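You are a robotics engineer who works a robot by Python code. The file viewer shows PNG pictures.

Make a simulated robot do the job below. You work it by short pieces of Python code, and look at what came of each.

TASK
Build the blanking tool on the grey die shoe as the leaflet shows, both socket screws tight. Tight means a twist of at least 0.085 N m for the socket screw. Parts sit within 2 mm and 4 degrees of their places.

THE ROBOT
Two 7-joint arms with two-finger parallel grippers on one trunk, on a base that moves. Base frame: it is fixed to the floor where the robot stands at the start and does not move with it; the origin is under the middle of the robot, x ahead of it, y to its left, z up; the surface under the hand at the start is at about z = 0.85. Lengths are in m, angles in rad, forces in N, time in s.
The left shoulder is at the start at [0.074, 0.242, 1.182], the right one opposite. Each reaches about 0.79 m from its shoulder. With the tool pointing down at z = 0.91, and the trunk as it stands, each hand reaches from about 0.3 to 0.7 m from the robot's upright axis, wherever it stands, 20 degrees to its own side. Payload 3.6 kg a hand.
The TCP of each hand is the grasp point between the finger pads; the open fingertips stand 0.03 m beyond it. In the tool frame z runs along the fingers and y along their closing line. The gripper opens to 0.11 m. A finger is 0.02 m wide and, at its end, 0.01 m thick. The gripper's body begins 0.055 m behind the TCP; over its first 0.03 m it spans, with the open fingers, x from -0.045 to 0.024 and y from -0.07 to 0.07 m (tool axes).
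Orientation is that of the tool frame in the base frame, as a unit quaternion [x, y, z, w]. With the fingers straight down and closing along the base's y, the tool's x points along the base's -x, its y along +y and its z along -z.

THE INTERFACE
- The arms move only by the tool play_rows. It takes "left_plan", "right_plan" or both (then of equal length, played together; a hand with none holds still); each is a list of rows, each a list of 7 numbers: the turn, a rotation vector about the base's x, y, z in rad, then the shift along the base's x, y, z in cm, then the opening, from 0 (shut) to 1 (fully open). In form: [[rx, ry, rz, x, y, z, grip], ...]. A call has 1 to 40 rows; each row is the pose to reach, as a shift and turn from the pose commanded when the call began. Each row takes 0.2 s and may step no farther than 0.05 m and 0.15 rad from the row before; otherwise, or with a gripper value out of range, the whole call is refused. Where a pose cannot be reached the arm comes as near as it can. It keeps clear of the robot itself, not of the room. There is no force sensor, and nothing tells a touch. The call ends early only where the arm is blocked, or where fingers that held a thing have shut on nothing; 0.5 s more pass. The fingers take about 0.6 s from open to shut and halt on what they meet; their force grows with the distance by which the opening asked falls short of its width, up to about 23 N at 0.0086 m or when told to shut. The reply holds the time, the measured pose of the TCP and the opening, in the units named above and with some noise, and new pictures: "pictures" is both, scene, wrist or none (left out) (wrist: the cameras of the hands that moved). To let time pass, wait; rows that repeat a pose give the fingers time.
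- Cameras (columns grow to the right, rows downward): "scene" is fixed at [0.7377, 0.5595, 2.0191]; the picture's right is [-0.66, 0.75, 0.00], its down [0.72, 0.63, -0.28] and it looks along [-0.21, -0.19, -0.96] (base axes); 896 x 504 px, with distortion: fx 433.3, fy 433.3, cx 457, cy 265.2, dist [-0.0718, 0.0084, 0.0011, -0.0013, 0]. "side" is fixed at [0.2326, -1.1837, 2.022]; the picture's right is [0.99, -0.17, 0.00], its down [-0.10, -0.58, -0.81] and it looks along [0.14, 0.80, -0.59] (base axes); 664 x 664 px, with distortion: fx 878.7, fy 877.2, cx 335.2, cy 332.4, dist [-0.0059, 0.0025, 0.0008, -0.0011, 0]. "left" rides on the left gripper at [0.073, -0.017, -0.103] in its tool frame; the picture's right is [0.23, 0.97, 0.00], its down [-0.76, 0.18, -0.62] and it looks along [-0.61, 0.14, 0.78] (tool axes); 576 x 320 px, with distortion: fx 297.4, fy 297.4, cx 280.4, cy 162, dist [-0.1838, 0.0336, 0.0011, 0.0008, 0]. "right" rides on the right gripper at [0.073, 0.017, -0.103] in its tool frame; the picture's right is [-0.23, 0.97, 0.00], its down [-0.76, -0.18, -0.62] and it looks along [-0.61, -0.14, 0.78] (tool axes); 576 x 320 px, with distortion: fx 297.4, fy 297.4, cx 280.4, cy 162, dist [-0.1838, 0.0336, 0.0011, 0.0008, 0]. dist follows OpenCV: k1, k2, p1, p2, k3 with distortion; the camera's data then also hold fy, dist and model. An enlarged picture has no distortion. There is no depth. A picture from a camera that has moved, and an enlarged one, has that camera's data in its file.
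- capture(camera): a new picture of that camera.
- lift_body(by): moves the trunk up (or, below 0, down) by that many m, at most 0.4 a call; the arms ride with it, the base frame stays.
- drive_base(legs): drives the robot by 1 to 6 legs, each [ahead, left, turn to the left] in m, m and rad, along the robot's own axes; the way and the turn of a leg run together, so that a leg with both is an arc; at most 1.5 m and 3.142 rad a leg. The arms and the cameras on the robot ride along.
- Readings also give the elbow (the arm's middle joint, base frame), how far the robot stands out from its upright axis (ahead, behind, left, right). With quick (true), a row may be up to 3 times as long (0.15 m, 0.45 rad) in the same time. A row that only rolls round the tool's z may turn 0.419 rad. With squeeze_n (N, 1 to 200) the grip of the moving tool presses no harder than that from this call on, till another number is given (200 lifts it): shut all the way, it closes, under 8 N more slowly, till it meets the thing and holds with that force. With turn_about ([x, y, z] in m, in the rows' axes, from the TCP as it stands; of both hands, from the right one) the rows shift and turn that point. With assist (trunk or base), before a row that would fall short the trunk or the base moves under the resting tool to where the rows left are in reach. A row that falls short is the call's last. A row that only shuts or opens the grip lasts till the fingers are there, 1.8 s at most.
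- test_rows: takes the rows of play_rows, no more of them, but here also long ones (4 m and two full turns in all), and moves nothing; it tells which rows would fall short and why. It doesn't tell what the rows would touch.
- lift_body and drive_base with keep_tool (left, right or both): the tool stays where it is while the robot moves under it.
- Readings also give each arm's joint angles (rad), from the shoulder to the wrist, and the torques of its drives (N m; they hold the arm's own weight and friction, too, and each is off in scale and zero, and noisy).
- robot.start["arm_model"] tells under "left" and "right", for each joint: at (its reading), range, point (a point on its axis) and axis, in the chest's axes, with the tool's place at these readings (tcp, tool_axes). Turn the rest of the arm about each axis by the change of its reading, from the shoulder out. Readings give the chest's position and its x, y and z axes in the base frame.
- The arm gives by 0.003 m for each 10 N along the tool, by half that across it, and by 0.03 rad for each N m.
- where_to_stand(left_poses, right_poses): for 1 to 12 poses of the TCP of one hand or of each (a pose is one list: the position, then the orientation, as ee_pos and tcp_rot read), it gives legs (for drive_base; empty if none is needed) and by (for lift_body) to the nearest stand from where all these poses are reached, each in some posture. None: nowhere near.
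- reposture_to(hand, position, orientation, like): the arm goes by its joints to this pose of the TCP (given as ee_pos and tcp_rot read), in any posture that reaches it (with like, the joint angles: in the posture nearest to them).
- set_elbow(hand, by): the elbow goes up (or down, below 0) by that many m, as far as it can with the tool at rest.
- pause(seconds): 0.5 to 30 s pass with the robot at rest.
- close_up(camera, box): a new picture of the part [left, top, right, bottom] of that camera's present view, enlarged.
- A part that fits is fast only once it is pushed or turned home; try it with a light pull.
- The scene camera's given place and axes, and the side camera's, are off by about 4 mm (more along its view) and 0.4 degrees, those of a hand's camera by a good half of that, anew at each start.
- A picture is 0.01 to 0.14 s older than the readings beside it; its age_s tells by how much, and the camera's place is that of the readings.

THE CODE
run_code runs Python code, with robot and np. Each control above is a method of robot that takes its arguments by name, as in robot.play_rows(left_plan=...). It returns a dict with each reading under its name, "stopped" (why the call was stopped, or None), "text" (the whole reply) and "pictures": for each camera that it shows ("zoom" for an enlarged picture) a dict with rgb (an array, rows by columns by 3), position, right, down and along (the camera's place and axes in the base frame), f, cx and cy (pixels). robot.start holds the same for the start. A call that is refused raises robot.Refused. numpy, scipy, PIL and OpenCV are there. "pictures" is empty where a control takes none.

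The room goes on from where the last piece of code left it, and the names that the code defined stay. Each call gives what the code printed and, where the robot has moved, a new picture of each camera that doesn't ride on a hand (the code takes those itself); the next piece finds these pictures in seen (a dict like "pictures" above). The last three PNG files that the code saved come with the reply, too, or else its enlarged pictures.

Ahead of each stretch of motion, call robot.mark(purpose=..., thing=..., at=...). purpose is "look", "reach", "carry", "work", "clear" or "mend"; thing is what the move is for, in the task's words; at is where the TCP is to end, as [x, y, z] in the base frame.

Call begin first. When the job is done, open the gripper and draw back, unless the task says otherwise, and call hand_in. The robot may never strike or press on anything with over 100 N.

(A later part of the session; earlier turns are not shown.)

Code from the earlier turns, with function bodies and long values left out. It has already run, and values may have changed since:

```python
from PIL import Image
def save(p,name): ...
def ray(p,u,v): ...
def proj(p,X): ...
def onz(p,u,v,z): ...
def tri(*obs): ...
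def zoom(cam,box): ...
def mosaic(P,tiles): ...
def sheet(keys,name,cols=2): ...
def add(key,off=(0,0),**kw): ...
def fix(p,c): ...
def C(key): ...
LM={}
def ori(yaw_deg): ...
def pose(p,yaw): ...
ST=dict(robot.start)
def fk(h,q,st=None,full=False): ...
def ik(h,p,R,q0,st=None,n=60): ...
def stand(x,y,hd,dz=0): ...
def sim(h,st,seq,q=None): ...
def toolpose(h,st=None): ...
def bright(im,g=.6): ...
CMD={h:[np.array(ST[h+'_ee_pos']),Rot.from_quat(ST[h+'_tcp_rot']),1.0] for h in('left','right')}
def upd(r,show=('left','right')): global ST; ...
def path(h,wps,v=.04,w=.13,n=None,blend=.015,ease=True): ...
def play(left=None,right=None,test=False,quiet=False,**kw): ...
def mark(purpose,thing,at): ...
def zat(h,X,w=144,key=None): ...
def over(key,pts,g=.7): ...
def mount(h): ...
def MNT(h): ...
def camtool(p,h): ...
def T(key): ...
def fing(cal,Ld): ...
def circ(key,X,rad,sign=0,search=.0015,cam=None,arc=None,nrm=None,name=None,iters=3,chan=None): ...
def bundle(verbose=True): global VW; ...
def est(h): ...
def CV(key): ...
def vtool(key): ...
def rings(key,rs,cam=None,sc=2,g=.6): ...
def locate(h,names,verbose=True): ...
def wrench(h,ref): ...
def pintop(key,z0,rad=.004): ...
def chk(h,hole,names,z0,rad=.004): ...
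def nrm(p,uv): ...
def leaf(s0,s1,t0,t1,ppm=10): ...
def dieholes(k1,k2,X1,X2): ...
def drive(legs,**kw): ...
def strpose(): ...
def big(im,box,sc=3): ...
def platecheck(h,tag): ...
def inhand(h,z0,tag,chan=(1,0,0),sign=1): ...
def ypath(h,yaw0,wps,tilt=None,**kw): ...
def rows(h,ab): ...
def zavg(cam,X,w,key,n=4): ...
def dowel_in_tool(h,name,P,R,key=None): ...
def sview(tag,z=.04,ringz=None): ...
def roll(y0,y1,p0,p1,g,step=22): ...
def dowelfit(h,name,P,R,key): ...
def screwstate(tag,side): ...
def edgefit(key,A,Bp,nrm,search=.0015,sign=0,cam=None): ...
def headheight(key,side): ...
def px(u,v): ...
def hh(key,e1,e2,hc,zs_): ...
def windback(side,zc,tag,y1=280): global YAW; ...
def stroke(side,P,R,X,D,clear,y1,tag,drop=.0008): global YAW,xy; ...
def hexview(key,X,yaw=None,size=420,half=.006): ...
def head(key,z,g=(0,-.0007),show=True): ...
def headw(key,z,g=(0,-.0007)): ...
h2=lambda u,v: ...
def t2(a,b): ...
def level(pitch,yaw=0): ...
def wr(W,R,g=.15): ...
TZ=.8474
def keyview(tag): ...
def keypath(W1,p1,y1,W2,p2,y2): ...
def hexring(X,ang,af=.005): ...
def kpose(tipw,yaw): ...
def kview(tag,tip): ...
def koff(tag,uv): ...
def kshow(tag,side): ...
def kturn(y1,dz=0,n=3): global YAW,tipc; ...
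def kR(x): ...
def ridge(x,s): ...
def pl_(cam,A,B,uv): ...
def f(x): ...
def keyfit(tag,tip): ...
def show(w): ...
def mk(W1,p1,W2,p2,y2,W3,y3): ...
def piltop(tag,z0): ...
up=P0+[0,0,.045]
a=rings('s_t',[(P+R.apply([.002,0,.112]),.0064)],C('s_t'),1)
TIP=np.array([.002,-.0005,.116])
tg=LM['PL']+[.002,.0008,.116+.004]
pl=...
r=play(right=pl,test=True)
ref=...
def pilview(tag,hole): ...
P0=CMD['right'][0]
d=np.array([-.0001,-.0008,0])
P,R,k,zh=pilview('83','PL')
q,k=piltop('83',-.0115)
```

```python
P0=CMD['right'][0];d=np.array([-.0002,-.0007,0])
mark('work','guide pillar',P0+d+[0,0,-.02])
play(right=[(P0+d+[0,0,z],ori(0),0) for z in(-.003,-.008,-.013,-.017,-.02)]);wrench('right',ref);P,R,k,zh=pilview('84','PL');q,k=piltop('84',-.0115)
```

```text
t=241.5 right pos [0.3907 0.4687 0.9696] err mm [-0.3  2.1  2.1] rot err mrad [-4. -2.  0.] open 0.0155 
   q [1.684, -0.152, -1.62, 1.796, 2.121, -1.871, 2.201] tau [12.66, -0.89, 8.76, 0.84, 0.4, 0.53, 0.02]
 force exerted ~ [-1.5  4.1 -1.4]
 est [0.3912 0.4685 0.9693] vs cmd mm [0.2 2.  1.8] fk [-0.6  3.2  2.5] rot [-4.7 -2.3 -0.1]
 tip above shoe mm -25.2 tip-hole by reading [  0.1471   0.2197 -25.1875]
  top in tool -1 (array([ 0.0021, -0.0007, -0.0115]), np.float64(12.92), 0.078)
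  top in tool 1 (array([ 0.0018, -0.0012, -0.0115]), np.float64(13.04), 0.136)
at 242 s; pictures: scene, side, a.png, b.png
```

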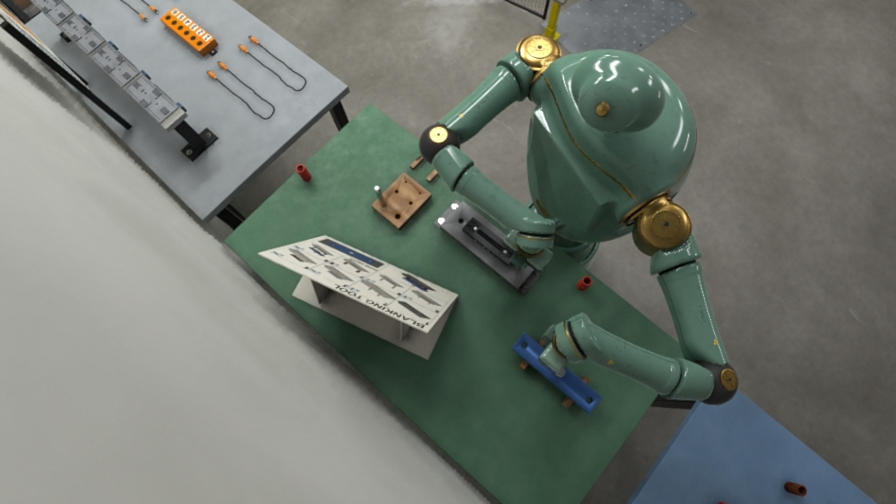

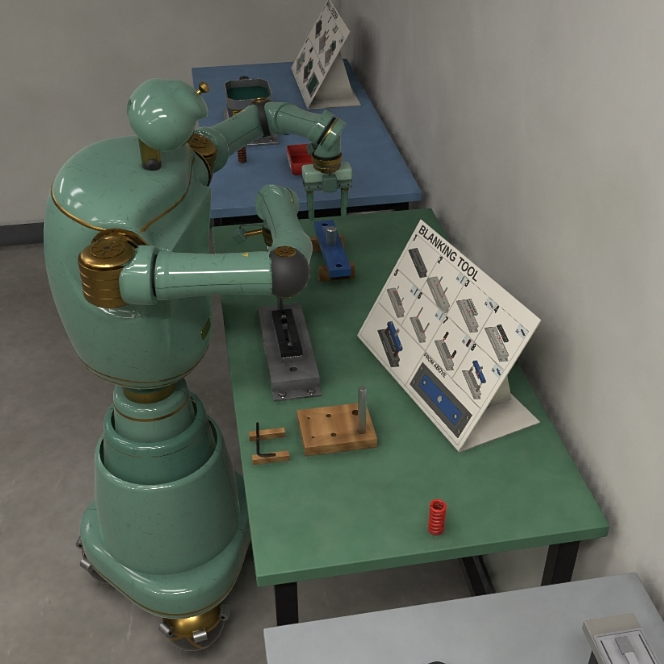

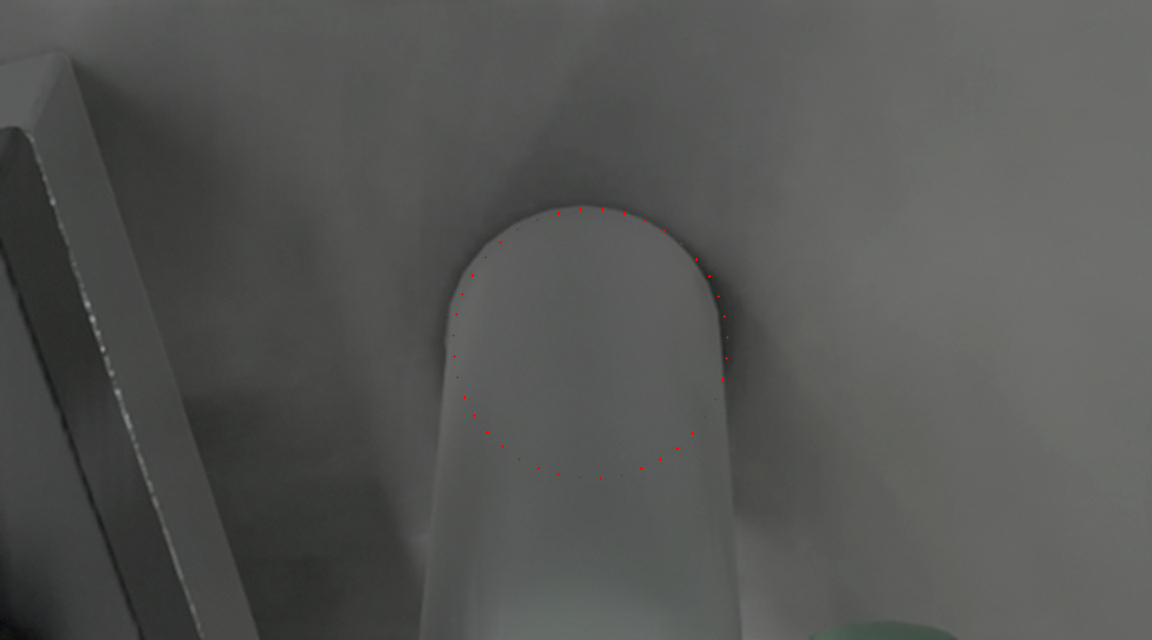

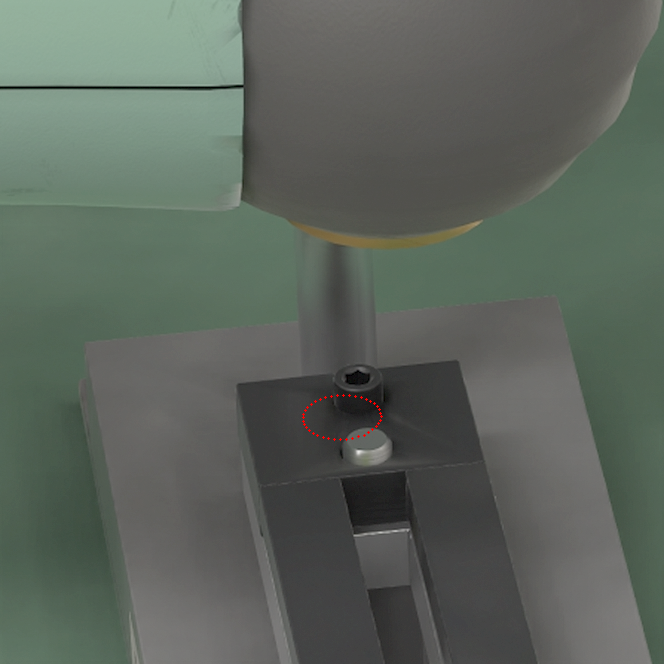

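```python
P0=CMD['right'][0];d=np.array([0,0,0])
mark('work','guide pillar',P0+d+[0,0,-.0045])
play(right=[(P0+d+[0,0,z],ori(0),0) for z in(-.0025,-.0045)]);wrench('right',ref);P,R,k,zh=pilview('85','PL');q,k=piltop('85',-.0115)
Image.fromarray(rings(k,[([.0021,-.0008,-.0115],.0064)],T(k),1)).save('b.png')
```

```text
t=242.2 right pos [0.3909 0.4695 0.9666] err mm [-0.1  2.9  3.6] rot err mrad [-2. -6.  4.] open 0.0155 
   q [1.679, -0.15, -1.623, 1.798, 2.108, -1.866, 2.199] tau [11.14, -0.75, 6.15, 1.1, 0.54, 0.64, 0.02]
 force exerted ~ [-2.3  3.7 -8.7]
 est [0.3908 0.4685 0.9667] vs cmd mm [-0.1  1.9  3.8] fk [-0.1  3.1  5.1] rot [-2.6 -5.8  3.4]
 tip above shoe mm -27.8 tip-hole by reading [  0.243    0.3837 -27.7516]
  top in tool -1 (array([ 0.0021, -0.0007, -0.0115]), np.float64(12.9), 0.067)
  top in tool 1 (array([ 0.0017, -0.0013, -0.0115]), np.float64(13.09), 0.127)
at 242 s; pictures: scene, side, a.png, b.png
```

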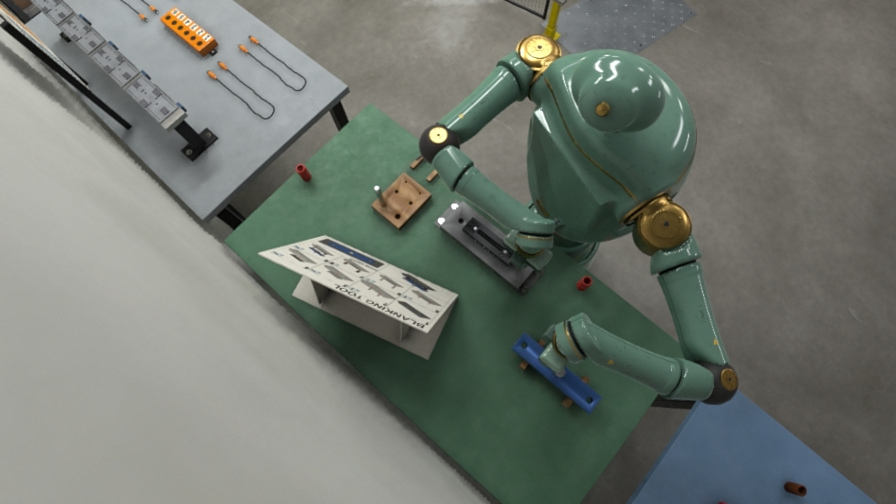

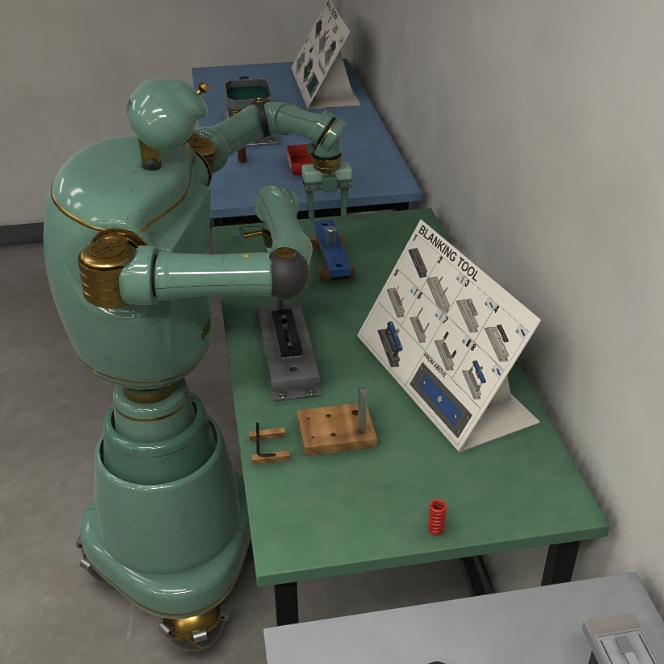

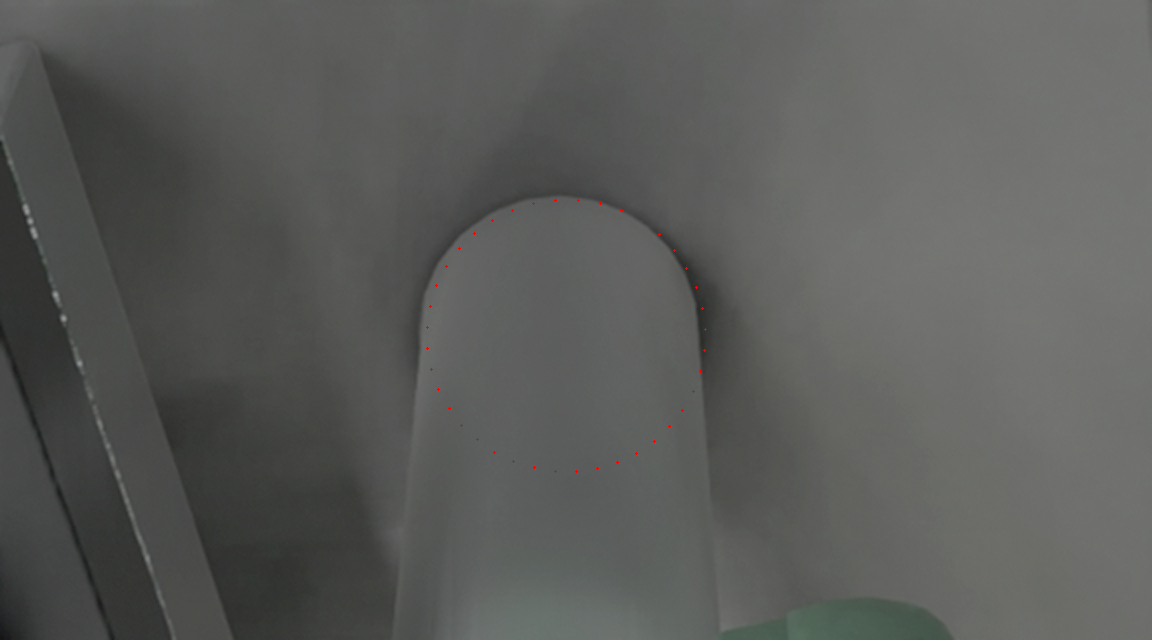

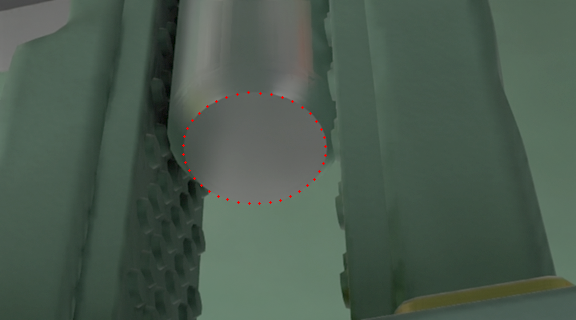

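```python
P0=CMD['right'][0]
mark('work','guide pillar',P0+[0,0,-.003])
play(right=[(P0+[0,0,z],ori(0),0) for z in(-.0015,-.003)]);wrench('right',ref);P,R,k,zh=pilview('86','PL');q,k=piltop('86',-.0115)
Image.fromarray(rings(k,[([.0021,-.0008,-.0115],.0064)],T(k),1)).save('b.png')
```

```text
t=242.7 right pos [0.391  0.4692 0.9666] err mm [0.  2.6 6.6] rot err mrad [-2. -6.  4.] open 0.0155 
   q [1.677, -0.147, -1.621, 1.798, 2.108, -1.864, 2.196] tau [10.0, -0.42, 4.6, 0.25, 0.4, 0.43, 0.01]
 force exerted ~ [ -1.1   3.4 -14. ]
 est [0.3916 0.4692 0.9668] vs cmd mm [0.6 2.7 6.8] fk [-0.1  3.   8.4] rot [-1.5 -4.9  2.3]
 tip above shoe mm -27.7 tip-hole by reading [  0.8792   1.3049 -27.686 ]
  top in tool -1 (array([ 0.0022, -0.0007, -0.0115]), np.float64(12.92), 0.083)
  top in tool 1 (array([ 0.0018, -0.0012, -0.0115]), np.float64(13.12), 0.139)
at 243 s; pictures: scene, side, a.png, b.png
```

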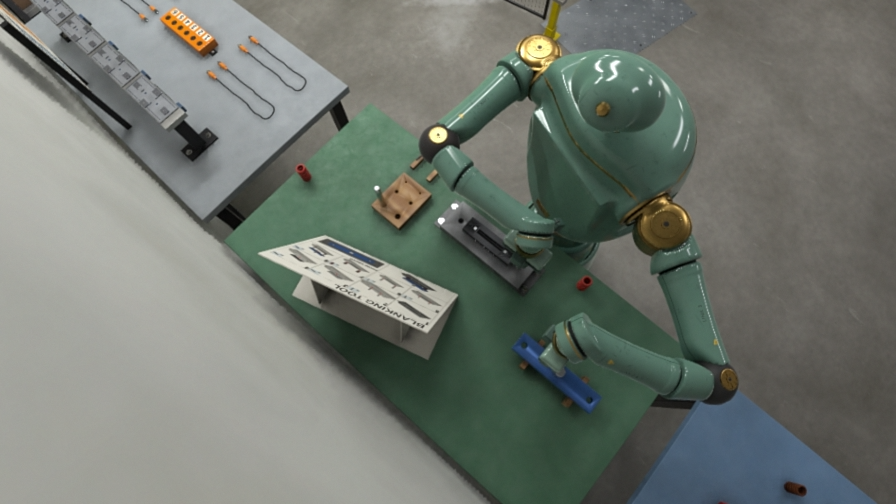

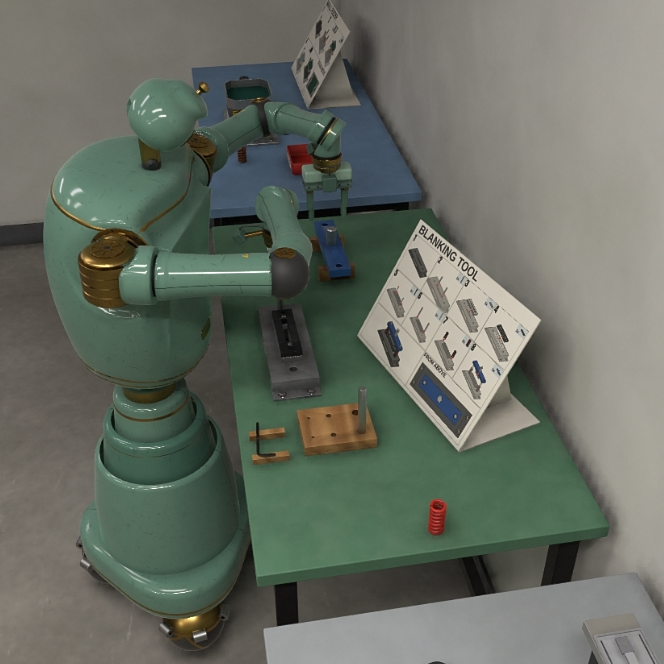

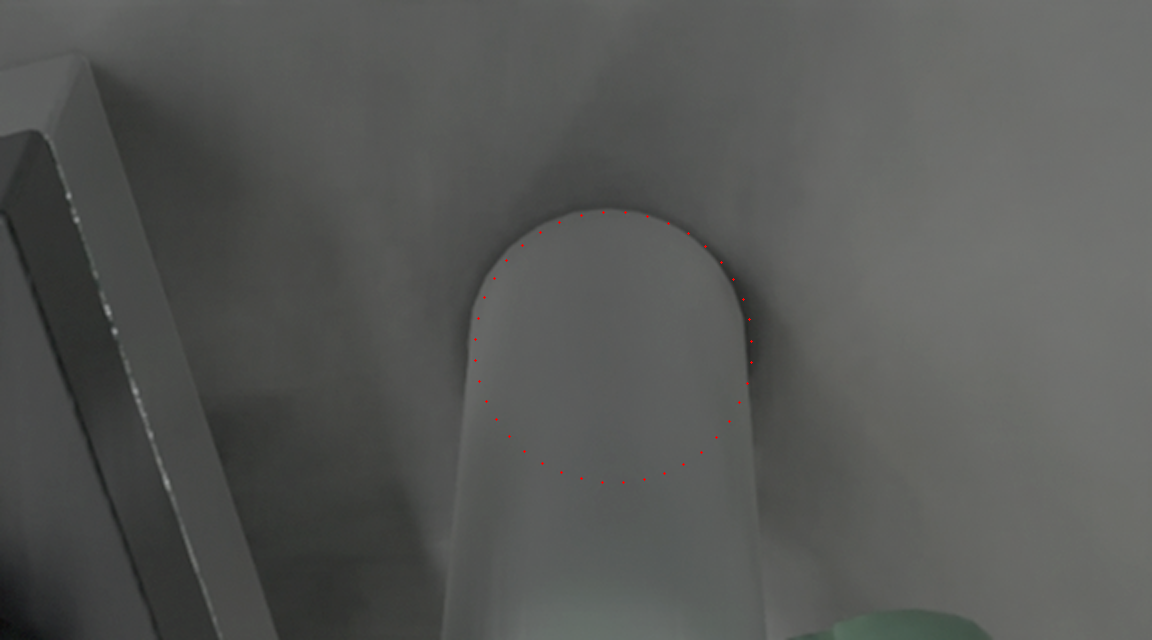

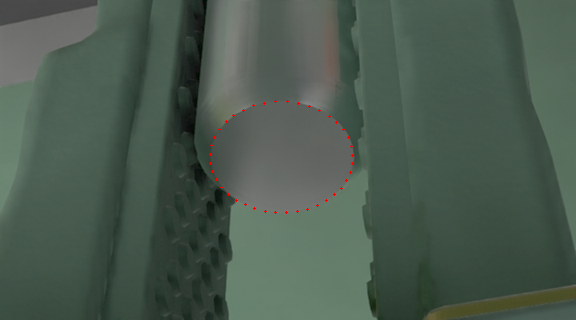

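```python
P0=CMD['right'][0];t=np.r_[P0[0],P0[1]+.0006,.9685]
mark('work','guide pillar',t)
play(right=[((P0+t)/2,ori(0),0),(t,ori(0),0)]);wrench('right',ref);P,R,k,zh=pilview('87','PL');q,k=piltop('87',-.0115)
```

```text
t=243.5 right pos [0.3916 0.4688 0.9697] err mm [0.6 1.6 1.2] rot err mrad [-6.  2.  0.] open 0.0155 
   q [1.691, -0.154, -1.62, 1.792, 2.128, -1.868, 2.196] tau [13.56, -0.93, 8.8, 0.07, 0.25, 0.32, -0.02]
 force exerted ~ [-0.3  3.7 -0.3]
 est [0.392  0.4681 0.9703] vs cmd mm [1.1 0.9 1.8] fk [-0.4  3.1  3.1] rot [-6.5  1.   0.2]
 tip above shoe mm -24.2 tip-hole by reading [  0.6381  -0.4478 -24.1596]
  top in tool -1 (array([ 0.002 , -0.0007, -0.0115]), np.float64(12.94), 0.096)
  top in tool 1 (array([ 0.0018, -0.0012, -0.0115]), np.float64(13.0), 0.141)
at 244 s; pictures: scene, side, a.png, b.png
```

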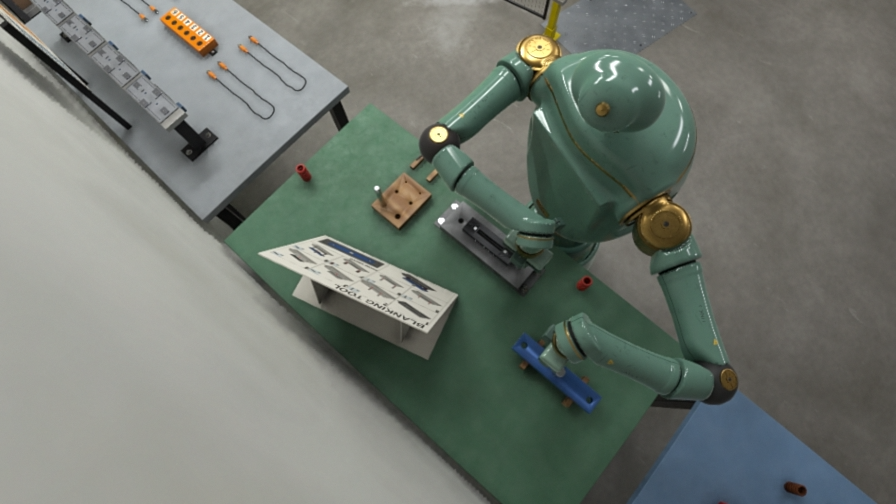

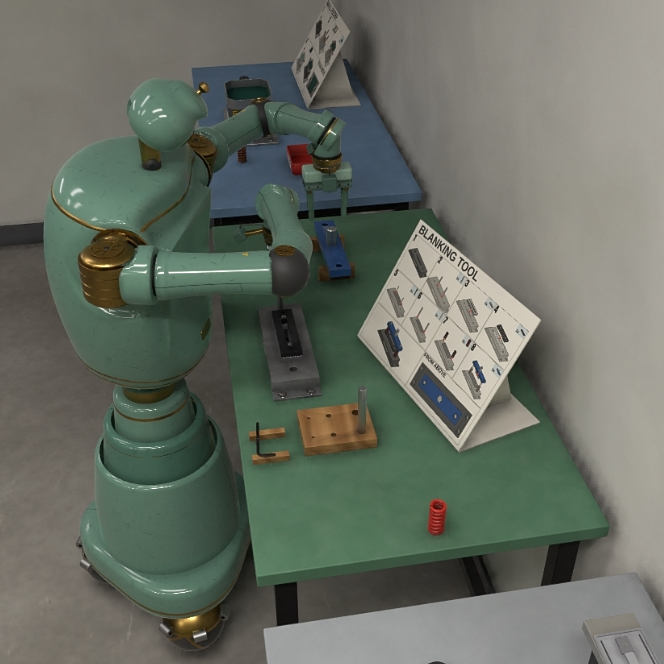

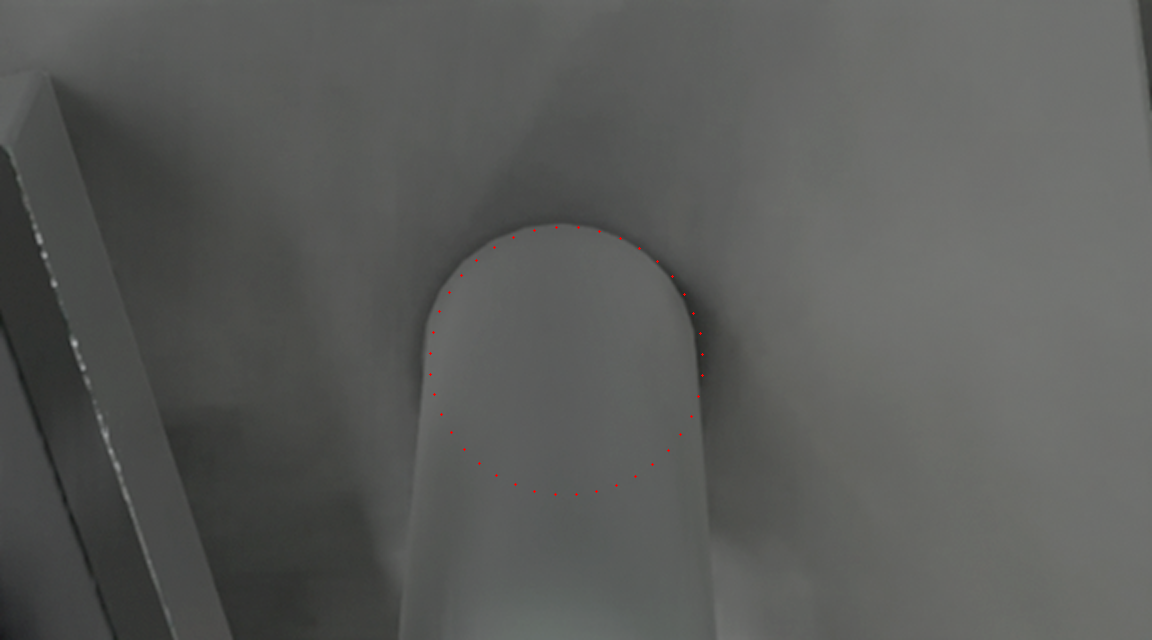

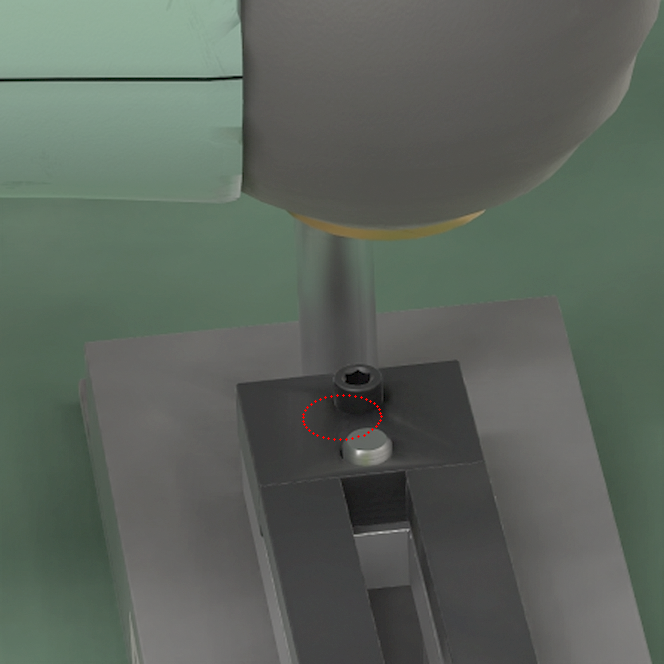

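```python
P0=CMD['right'][0];t=np.r_[P0[:2],.962]
mark('work','guide pillar',t);play(right=[((P0+t)/2,ori(0),0),(t,ori(0),0)]);wrench('right',ref)
t2=t+[0,.001,.002];up=np.r_[t2[:2],1.028]
mark('clear','guide pillar',up)
play(right=[(t+[0,0,.0005],ori(0),.2),(t2,ori(0),.3),(t2+[0,0,.004],ori(0),.3),(t2+[0,0,.025],ori(0),.3),(t2+[0,0,.05],ori(0),.3),(up+[.001,-.004,0],ori(0),.3)],quiet=True)
P,R=est('right');zavg('right',[.3893,.4673,.9785],110,'r88_t',3);Image.fromarray(rings('r88_t',[(np.array([.3893,.4673,.9785]),.0064)],C('r88_t'),1)).save('b.png')
tg=np.r_[LM['pilR'][:2]+[-.0003,.0008],.964]
pl=path('right',[(np.r_[tg[:2]+[-.001,.004],1.035],None,.3),(np.r_[tg[:2],1.012],None,.3),(tg,None,.29)],v=.04,blend=.008)
mark('reach','guide pillar',tg);play(right=pl);P,R=est('right')
q,k=piltop('89',P[2]-.9768)
zavg('right',np.r_[LM['pilR'][:2],.8694],96,'r89_b',3)
sheet([rings(k,[(q[0],.0064)],T(k),1),rings('r89_b',[([0,-.0007,P[2]-.8694],.008)],T('r89_b'),1)],'a.png')
```

```text
t=244.1 right pos [0.3921 0.4686 0.9656] err mm [1.1 1.4 3.6] rot err mrad [-2.  2.  4.] open 0.0155 
   q [1.681, -0.15, -1.625, 1.789, 2.115, -1.862, 2.189] tau [11.8, -0.13, 6.65, -0.21, -0.2, 0.25, -0.04]
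 force exerted ~ [ 1.7  4.3 -8.5]
 est [0.3921 0.4668 1.0287] vs cmd mm [0.2 2.6 0.7] fk [-0.1  3.7  2.4] rot [-4.1  2.1  4.2]
t=249.2 right pos [0.4955 0.0573 0.9649] err mm [-0.8  0.6  0.9] rot err mrad [2. 4. 4.] open 0.0327 
   q [1.466, 0.733, -1.283, 1.585, 2.091, -2.084, 1.176] tau [16.41, 1.68, 7.37, 1.48, 0.07, 0.11, 0.04]
 est [0.4963 0.0571 0.9647] vs cmd mm [0.  0.4 0.7] fk [-1.2  0.9  1.9] rot [0.8 3.5 3.9]
  top in tool -1 (array([-0.0014, -0.0015, -0.0121]), np.float64(13.55), 0.079)
  top in tool 1 (array([-0.0014, -0.0016, -0.0121]), np.float64(12.82), 0.084)
a.png cell 576 320
at 249 s; pictures: scene, side, b.png, a.png
```

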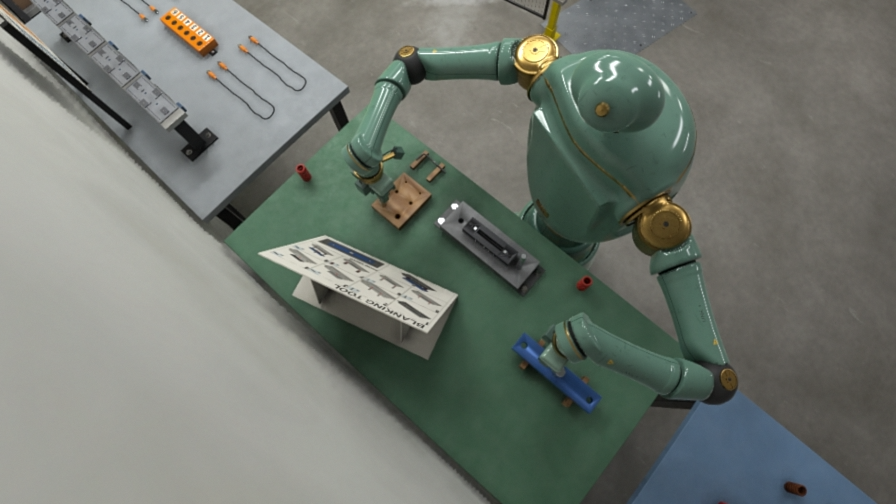

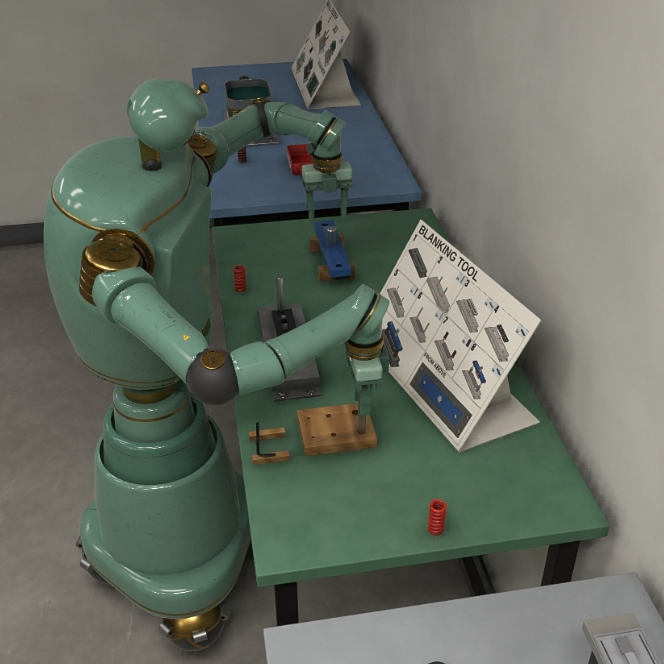

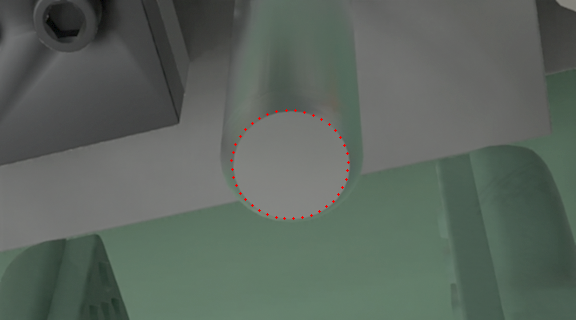

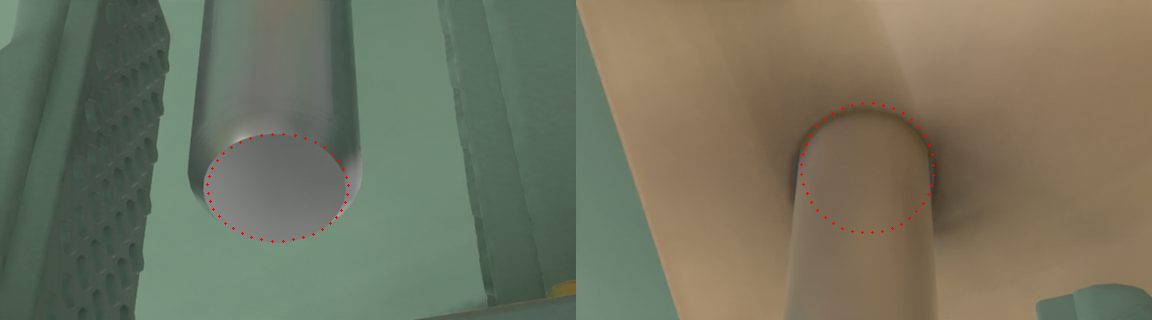

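```python
P0=CMD['right'][0]
mark('reach','guide pillar',P0);play(right=[(P0,ori(0),0)],quiet=True);print(ST['right_opening'])
TIP=np.array([-.0012,-.0007,.1155])
tg=LM['PR']+[-.0012+.0003,.0003,.1155+.005]
pl0=[(P0+[0,0,.004],ori(0),0),(P0+[0,0,.012],ori(0),0),(P0+[0,0,.025],ori(0),0)]
def after(h,pl0,*a,**k):
    sv=CMD[h];CMD[h]=list(pl0[-1])
    try: return pl0+path(h,*a,**k)
    finally: CMD[h]=sv
pl=after('right',pl0,[(P0+[-.002,.003,.05],None,0),(tg+[.002,-.003,.018],None,0),(tg,None,0)],v=.035,blend=.008)
mark('carry','guide pillar',tg);play(right=pl);ref=ST
P,R,k,zh=pilview('90','PR');q,k=piltop('90',-.012)
```

```text
0.0157
t=252.9 right pos [0.3908 0.2609 0.9992] err mm [1.2 1.3 0.3] rot err mrad [2. 4. 4.] open 0.0157 
   q [1.672, 0.524, -1.494, 2.162, 2.234, -2.011, 1.958] tau [14.42, 0.59, 7.8, 0.03, 0.18, 0.08, -0.03]
 est [0.3909 0.2611 0.9996] vs cmd mm [1.3 1.5 0.7] fk [0.7 2.  1.7] rot [0.5 4.  4. ]
 tip above shoe mm 5.7 tip-hole by reading [1.1663 1.1654 5.7087]
  top in tool -1 (array([-0.0016, -0.0009, -0.012 ]), np.float64(13.24), 0.081)
  top in tool 1 (array([ 0.0006, -0.0015, -0.012 ]), np.float64(13.25), 0.127)
at 253 s; pictures: scene, side, a.png, b.png
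```

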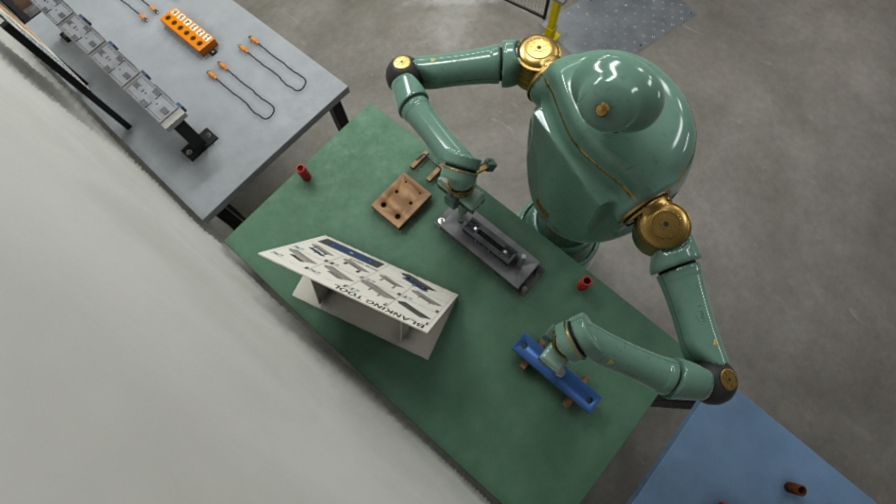

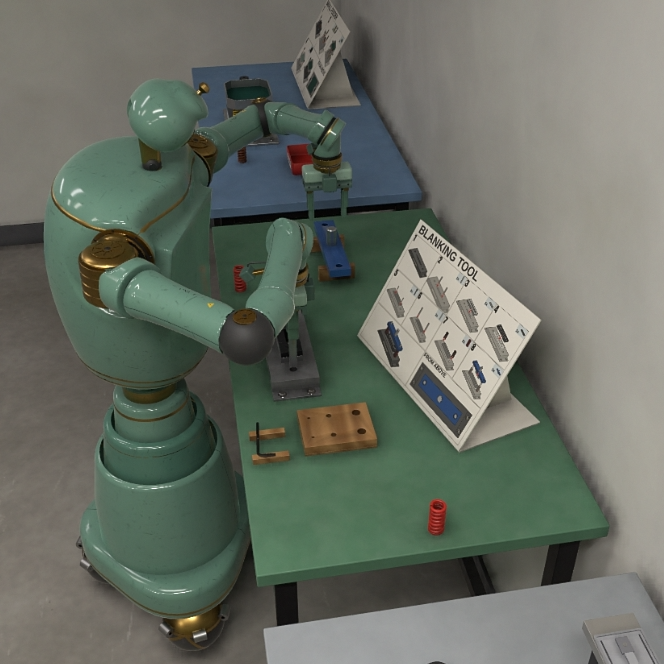

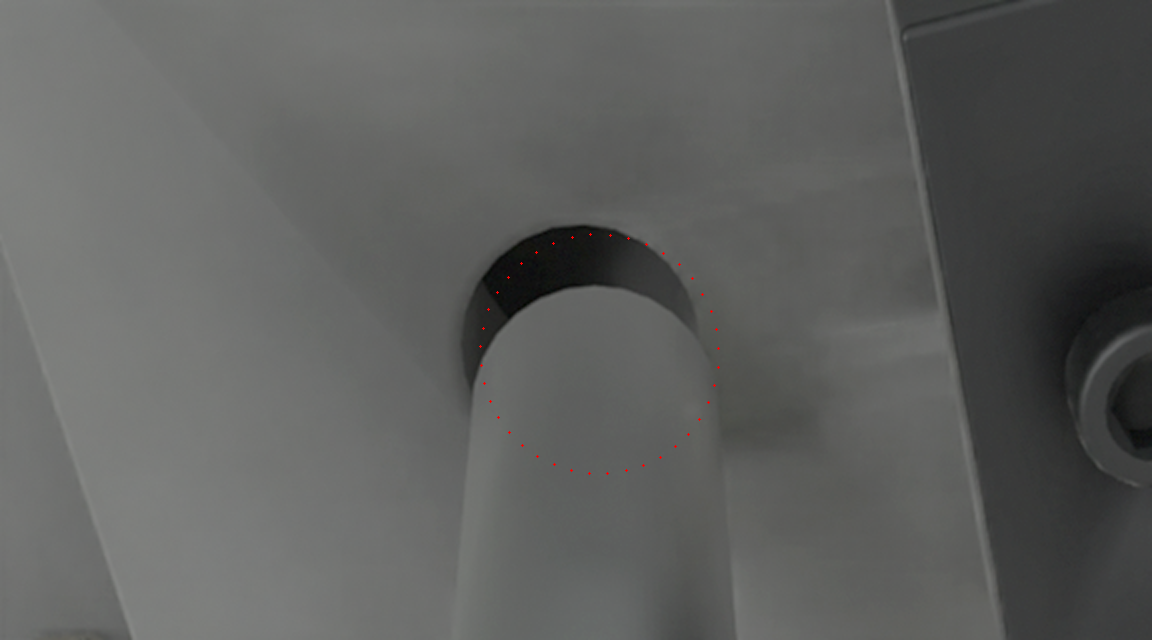

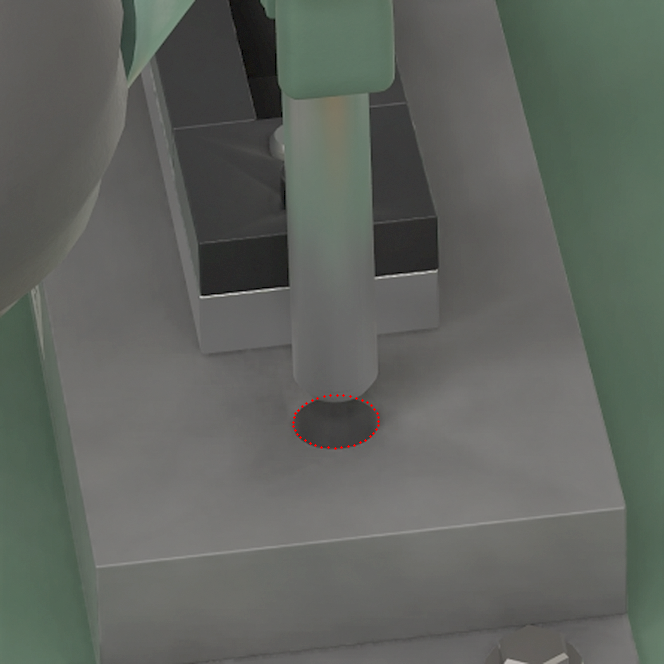

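```python
P0=CMD['right'][0];d=np.array([-.0003,-.001,0])
mark('carry','guide pillar',P0+d+[0,0,-.013])
play(right=[(P0+d+[0,0,z],ori(0),0) for z in(-.002,-.005,-.009,-.013)]);F=wrench('right',ref);P,R,k,zh=pilview('91','PR');q,k=piltop('91',-.012)
if F[2]>-6 and zh-TIP[2]<-.005:
    P0=CMD['right'][0];t=np.r_[P0[:2],.9605]
    mark('work','guide pillar',t);play(right=[(P0+(t-P0)*s,ori(0),0) for s in (.15,.38,.6,.78,.9,1)]);F=wrench('right',ref);P,R,k,zh=pilview('92','PR');q,k=piltop('92',-.012)
```

```text
t=254.0 right pos [0.389  0.2602 0.9891] err mm [-0.3  1.6  3.2] rot err mrad [2. 2. 4.] open 0.0157 
   q [1.641, 0.531, -1.503, 2.166, 2.194, -2.0, 1.948] tau [14.13, 0.46, 7.76, 0.52, 0.16, 0.06, 0.01]
 force exerted ~ [-0.2  0.1 -0.4]
 est [0.3894 0.2603 0.9886] vs cmd mm [0.1 1.8 2.7] fk [0.  1.8 3. ] rot [1.4 1.9 4. ]
 tip above shoe mm -5.3 tip-hole by reading [-0.1327  0.5397 -5.3249]
  top in tool -1 (array([-0.0016, -0.001 , -0.012 ]), np.float64(13.24), 0.084)
  top in tool 1 (array([ 0.0006, -0.0014, -0.012 ]), np.float64(13.42), 0.111)
t=255.4 right pos [0.3907 0.26   0.9653] err mm [1.4 1.4 4.8] rot err mrad [0. 4. 6.] open 0.0157 
   q [1.566, 0.525, -1.506, 2.155, 2.121, -2.005, 1.941] tau [11.91, -0.25, 5.38, 0.04, -0.29, 0.23, -0.05]
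 force exerted ~ [  2.8   2.6 -10.2]
 est [0.3911 0.2602 0.9655] vs cmd mm [1.8 1.6 5. ] fk [0.5 2.8 5.6] rot [-1.6  4.   4.5]
 tip above shoe mm -28.4 tip-hole by reading [  1.3673   0.0078 -28.4168]
  top in tool -1 (array([-0.0016, -0.001 , -0.012 ]), np.float64(13.22), 0.076)
  top in tool 1 (array([ 0.0007, -0.0015, -0.012 ]), np.float64(13.36), 0.109)
at 255 s; pictures: scene, side, a.png, b.png
```

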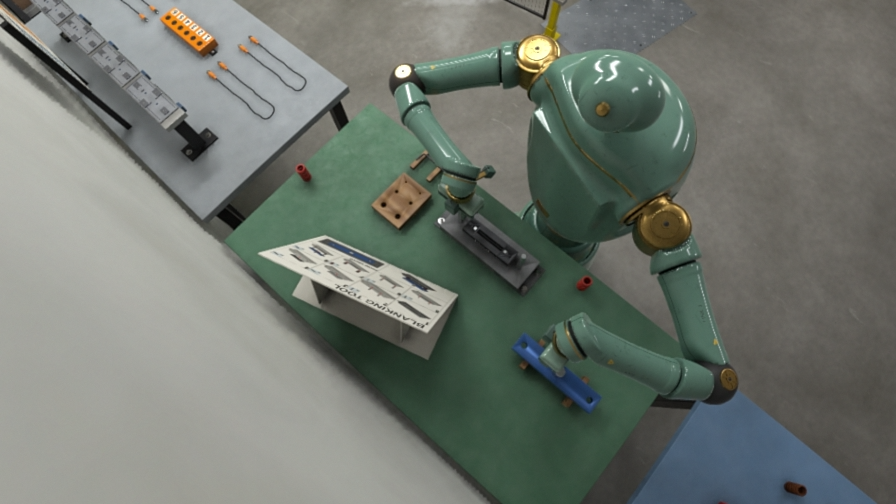

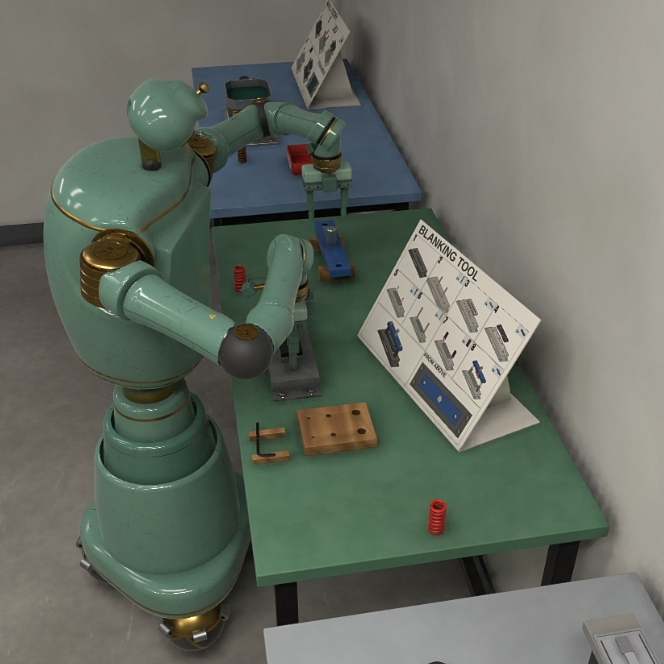

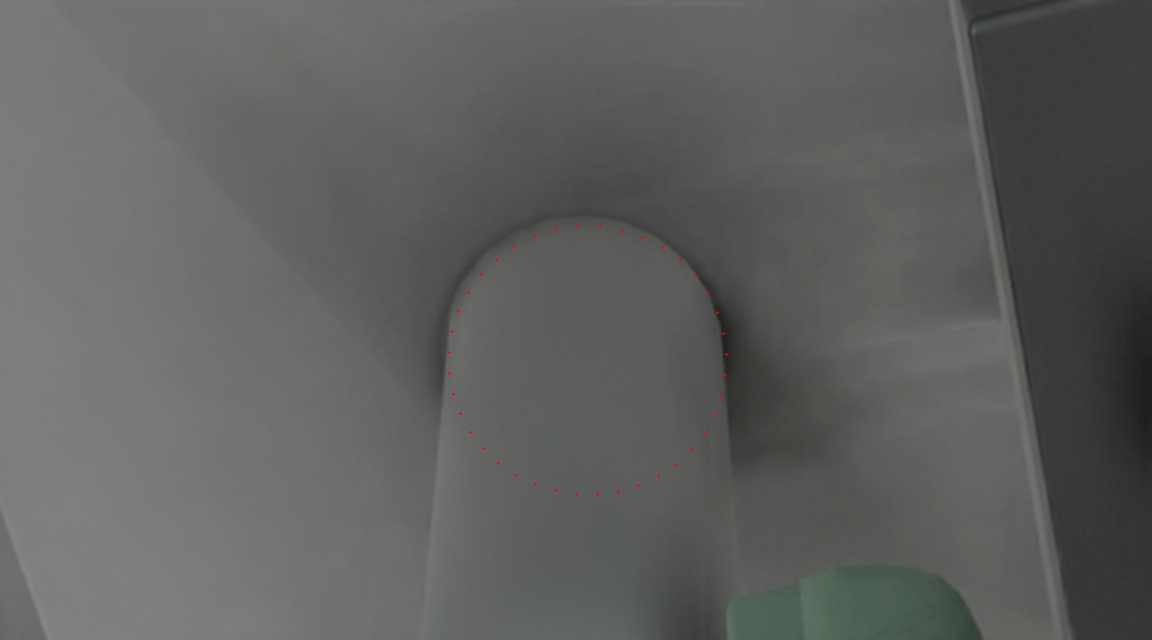

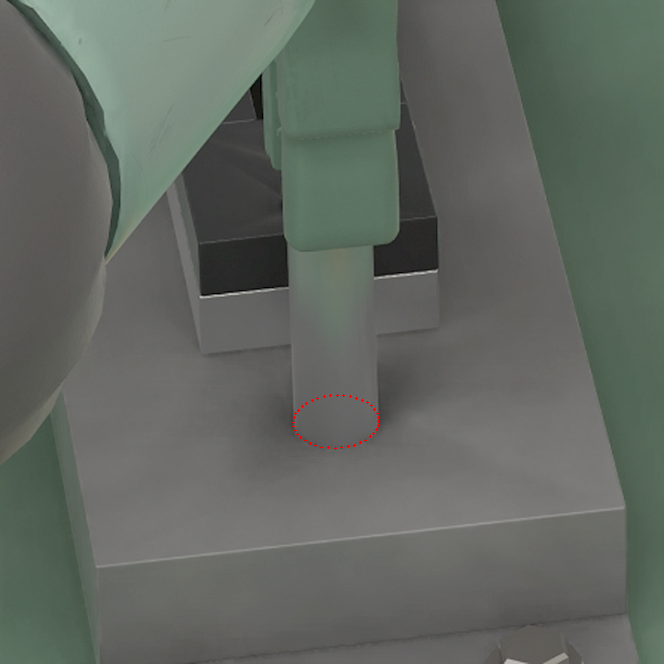

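```python
t=CMD['right'][0];t2=t+[0,.0005,.003];up=np.r_[t2[:2],1.035]
mark('clear','guide pillar',up)
play(right=[(t+[0,0,.001],ori(0),.2),(t2,ori(0),.32),(t2+[0,0,.005],ori(0),.38),(t2+[0,0,.028],ori(0),.42),(t2+[0,0,.055],ori(0),.45),(up,ori(0),.45)])
print({k:ST[k] for k in ST if k not in('pictures','text')})
for n in ('sprR','sprL'):
    zavg('side',LM[n]-[0,0,.03],50,'s_'+n,3);zavg('scene',LM[n]-[0,0,.03],60,'c_'+n,3)
ims=[rings(k,[(LM[k[2:]],.014),(LM[k[2:]],.009),(np.r_[LM[k[2:]][:2],TZ],.014)],C(k),1) for k in('s_sprR','s_sprL','c_sprR','c_sprL')]
Image.fromarray(np.hstack(ims[:2])).save('a.png');Image.fromarray(np.hstack([i[:490,150:750] for i in ims[2:]])).save('b.png')
```

```text
t=257.1 right pos [0.3892 0.2621 1.0352] err mm [-0.1  3.   0.2] rot err mrad [2. 4. 6.] open 0.0496 
   q [1.768, 0.524, -1.464, 2.155, 2.361, -2.033, 1.974] tau [14.42, -0.32, 6.9, -0.78, 0.21, -0.07, 0.08]
{'stopped': None, 'time': 257.1, 'left_ee_pos': [0.5288, 0.6626, 1.0425], 'left_tcp_rot': [0.706, 0.708, 0.0, 0.001], 'left_opening': 0.0668, 'left_joint angles': [1.443, 1.361, -1.079, 2.257, 2.454, -2.22, 0.456], 'left_joint torques': [8.98, 3.09, 5.95, -0.47, 0.11, -0.2, 0.09], 'left_elbow': [0.4093, 0.919, 1.1742], 'right_ee_pos': [0.3892, 0.2621, 1.0352], 'right_tcp_rot': [-0.003, 1.0, 0.001, -0.002], 'right_opening': 0.0496, 'right_joint angles': [1.768, 0.524, -1.464, 2.155, 2.361, -2.033, 1.974], 'right_joint torques': [14.42, -0.32, 6.9, -0.78, 0.21, -0.07, 0.08], 'right_elbow': [0.2835, -0.0033, 1.199], 'trunk travel left (down, up)': [-0.299, 0.464], 'robot x, y, heading': [0.0725, 0.4642, -0.343], 'stands out': [0.432, 0.277, 0.611, 0.433], 'chest position': [0.1228, 0.4467, 1.1857], 'chest axes': [[0.9316, -0.3315, -0.1494], [0.3352, 0.9421, -0.0002], [0.1409, -0.0499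, 0.9888]], 'arm_model': {'left': {'at': [1.4556, 1.47585, -0.84806, 2.00067, 2.8599, -2.65552, 1.66609], 'range': [[-1.15192, 2.96706], [-0.40143, 2.56563], [-2.56563, 2.56563], [0.03491, 2.51327], [-2.86234, 2.86234], [-2.86234, 2.86234], [-3.00197, 3.00197]], 'point': [[0.0194, 0.1734, 0.0002], [0.0194, 0.2415, 0.0003], [0.0282, 0.3346, -0.0007], [0.0727, 0.55, 0.0136], [0.15, 0.5313, 0.0686], [0.2878, 0.4374, 0.1712], [0.296, 0.4374, 0.1168]], 'axis': [[0.0, -1.0, -0.0002], [0.1145, -0.0002, 0.9934], [-0.0942, -0.9955, 0.0106], [0.5682, -0.0625, -0.8205], [-0.7038, 0.4796, -0.524], [-0.9273, 0.0813, 0.3654], [-0.1498, -0.0003, 0.9887]], 'slides': [False, False, False, False, False, False, False], 'tcp': [0.3163, 0.4374, -0.0167], 'tool_axes': [[-0.9887, -0.001, -0.1498], [-0.0011, 1.0, 0.0002], [0.1498, 0.0003, -0.9887]]}, 'right': {'at': [2.44608, 0.15376, -1.66347, 1.73276, 2.84942, -1.80746, 2.0827], 'range': [[-1.15192, 2.96706], [-0.40143, 2.56563], [-2.56563, 2.56563], [0.03491, 2.51327], [-2.86234, 2.86234], [-2.86234, 2.86234], [-3.00197, 3.00197]], 'point': [[0.0194, -0.1739, 0.0002], [0.0194, -0.242, 0.0001], [0.0787, -0.2563, 0.0712], [0.2218, -0.2611, 0.2386], [0.2468, -0.1691, 0.2547], [0.2594, 0.0259, 0.242], [0.2677, 0.0259, 0.1876]], 'axis': [[0.0, -1.0, -0.0002], [0.768, 0.0002, -0.6404], [0.6329, -0.1533, 0.7589], [-0.7556, 0.0913, 0.6486], [0.0645, 0.9958, -0.065], [0.8214, 0.4242, -0.3812], [0.1499, 0.0004, -0.9887]], 'slides': [False, False, False, False, False, False, False], 'tcp': [0.2879, 0.026, 0.0542], 'tool_axes': [[-0.9887, 0.0002, -0.1499], [0.0001, 1.0, 0.0004], [0.1499, 0.0004, -0.9887]]}}, "left joints allow a turn about the tool's z of": [3.84, -2.618], "right joints allow a turn about the tool's z of": [2.094, -5.585]}
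at 257 s; pictures: scene, side, a.png, b.png
```

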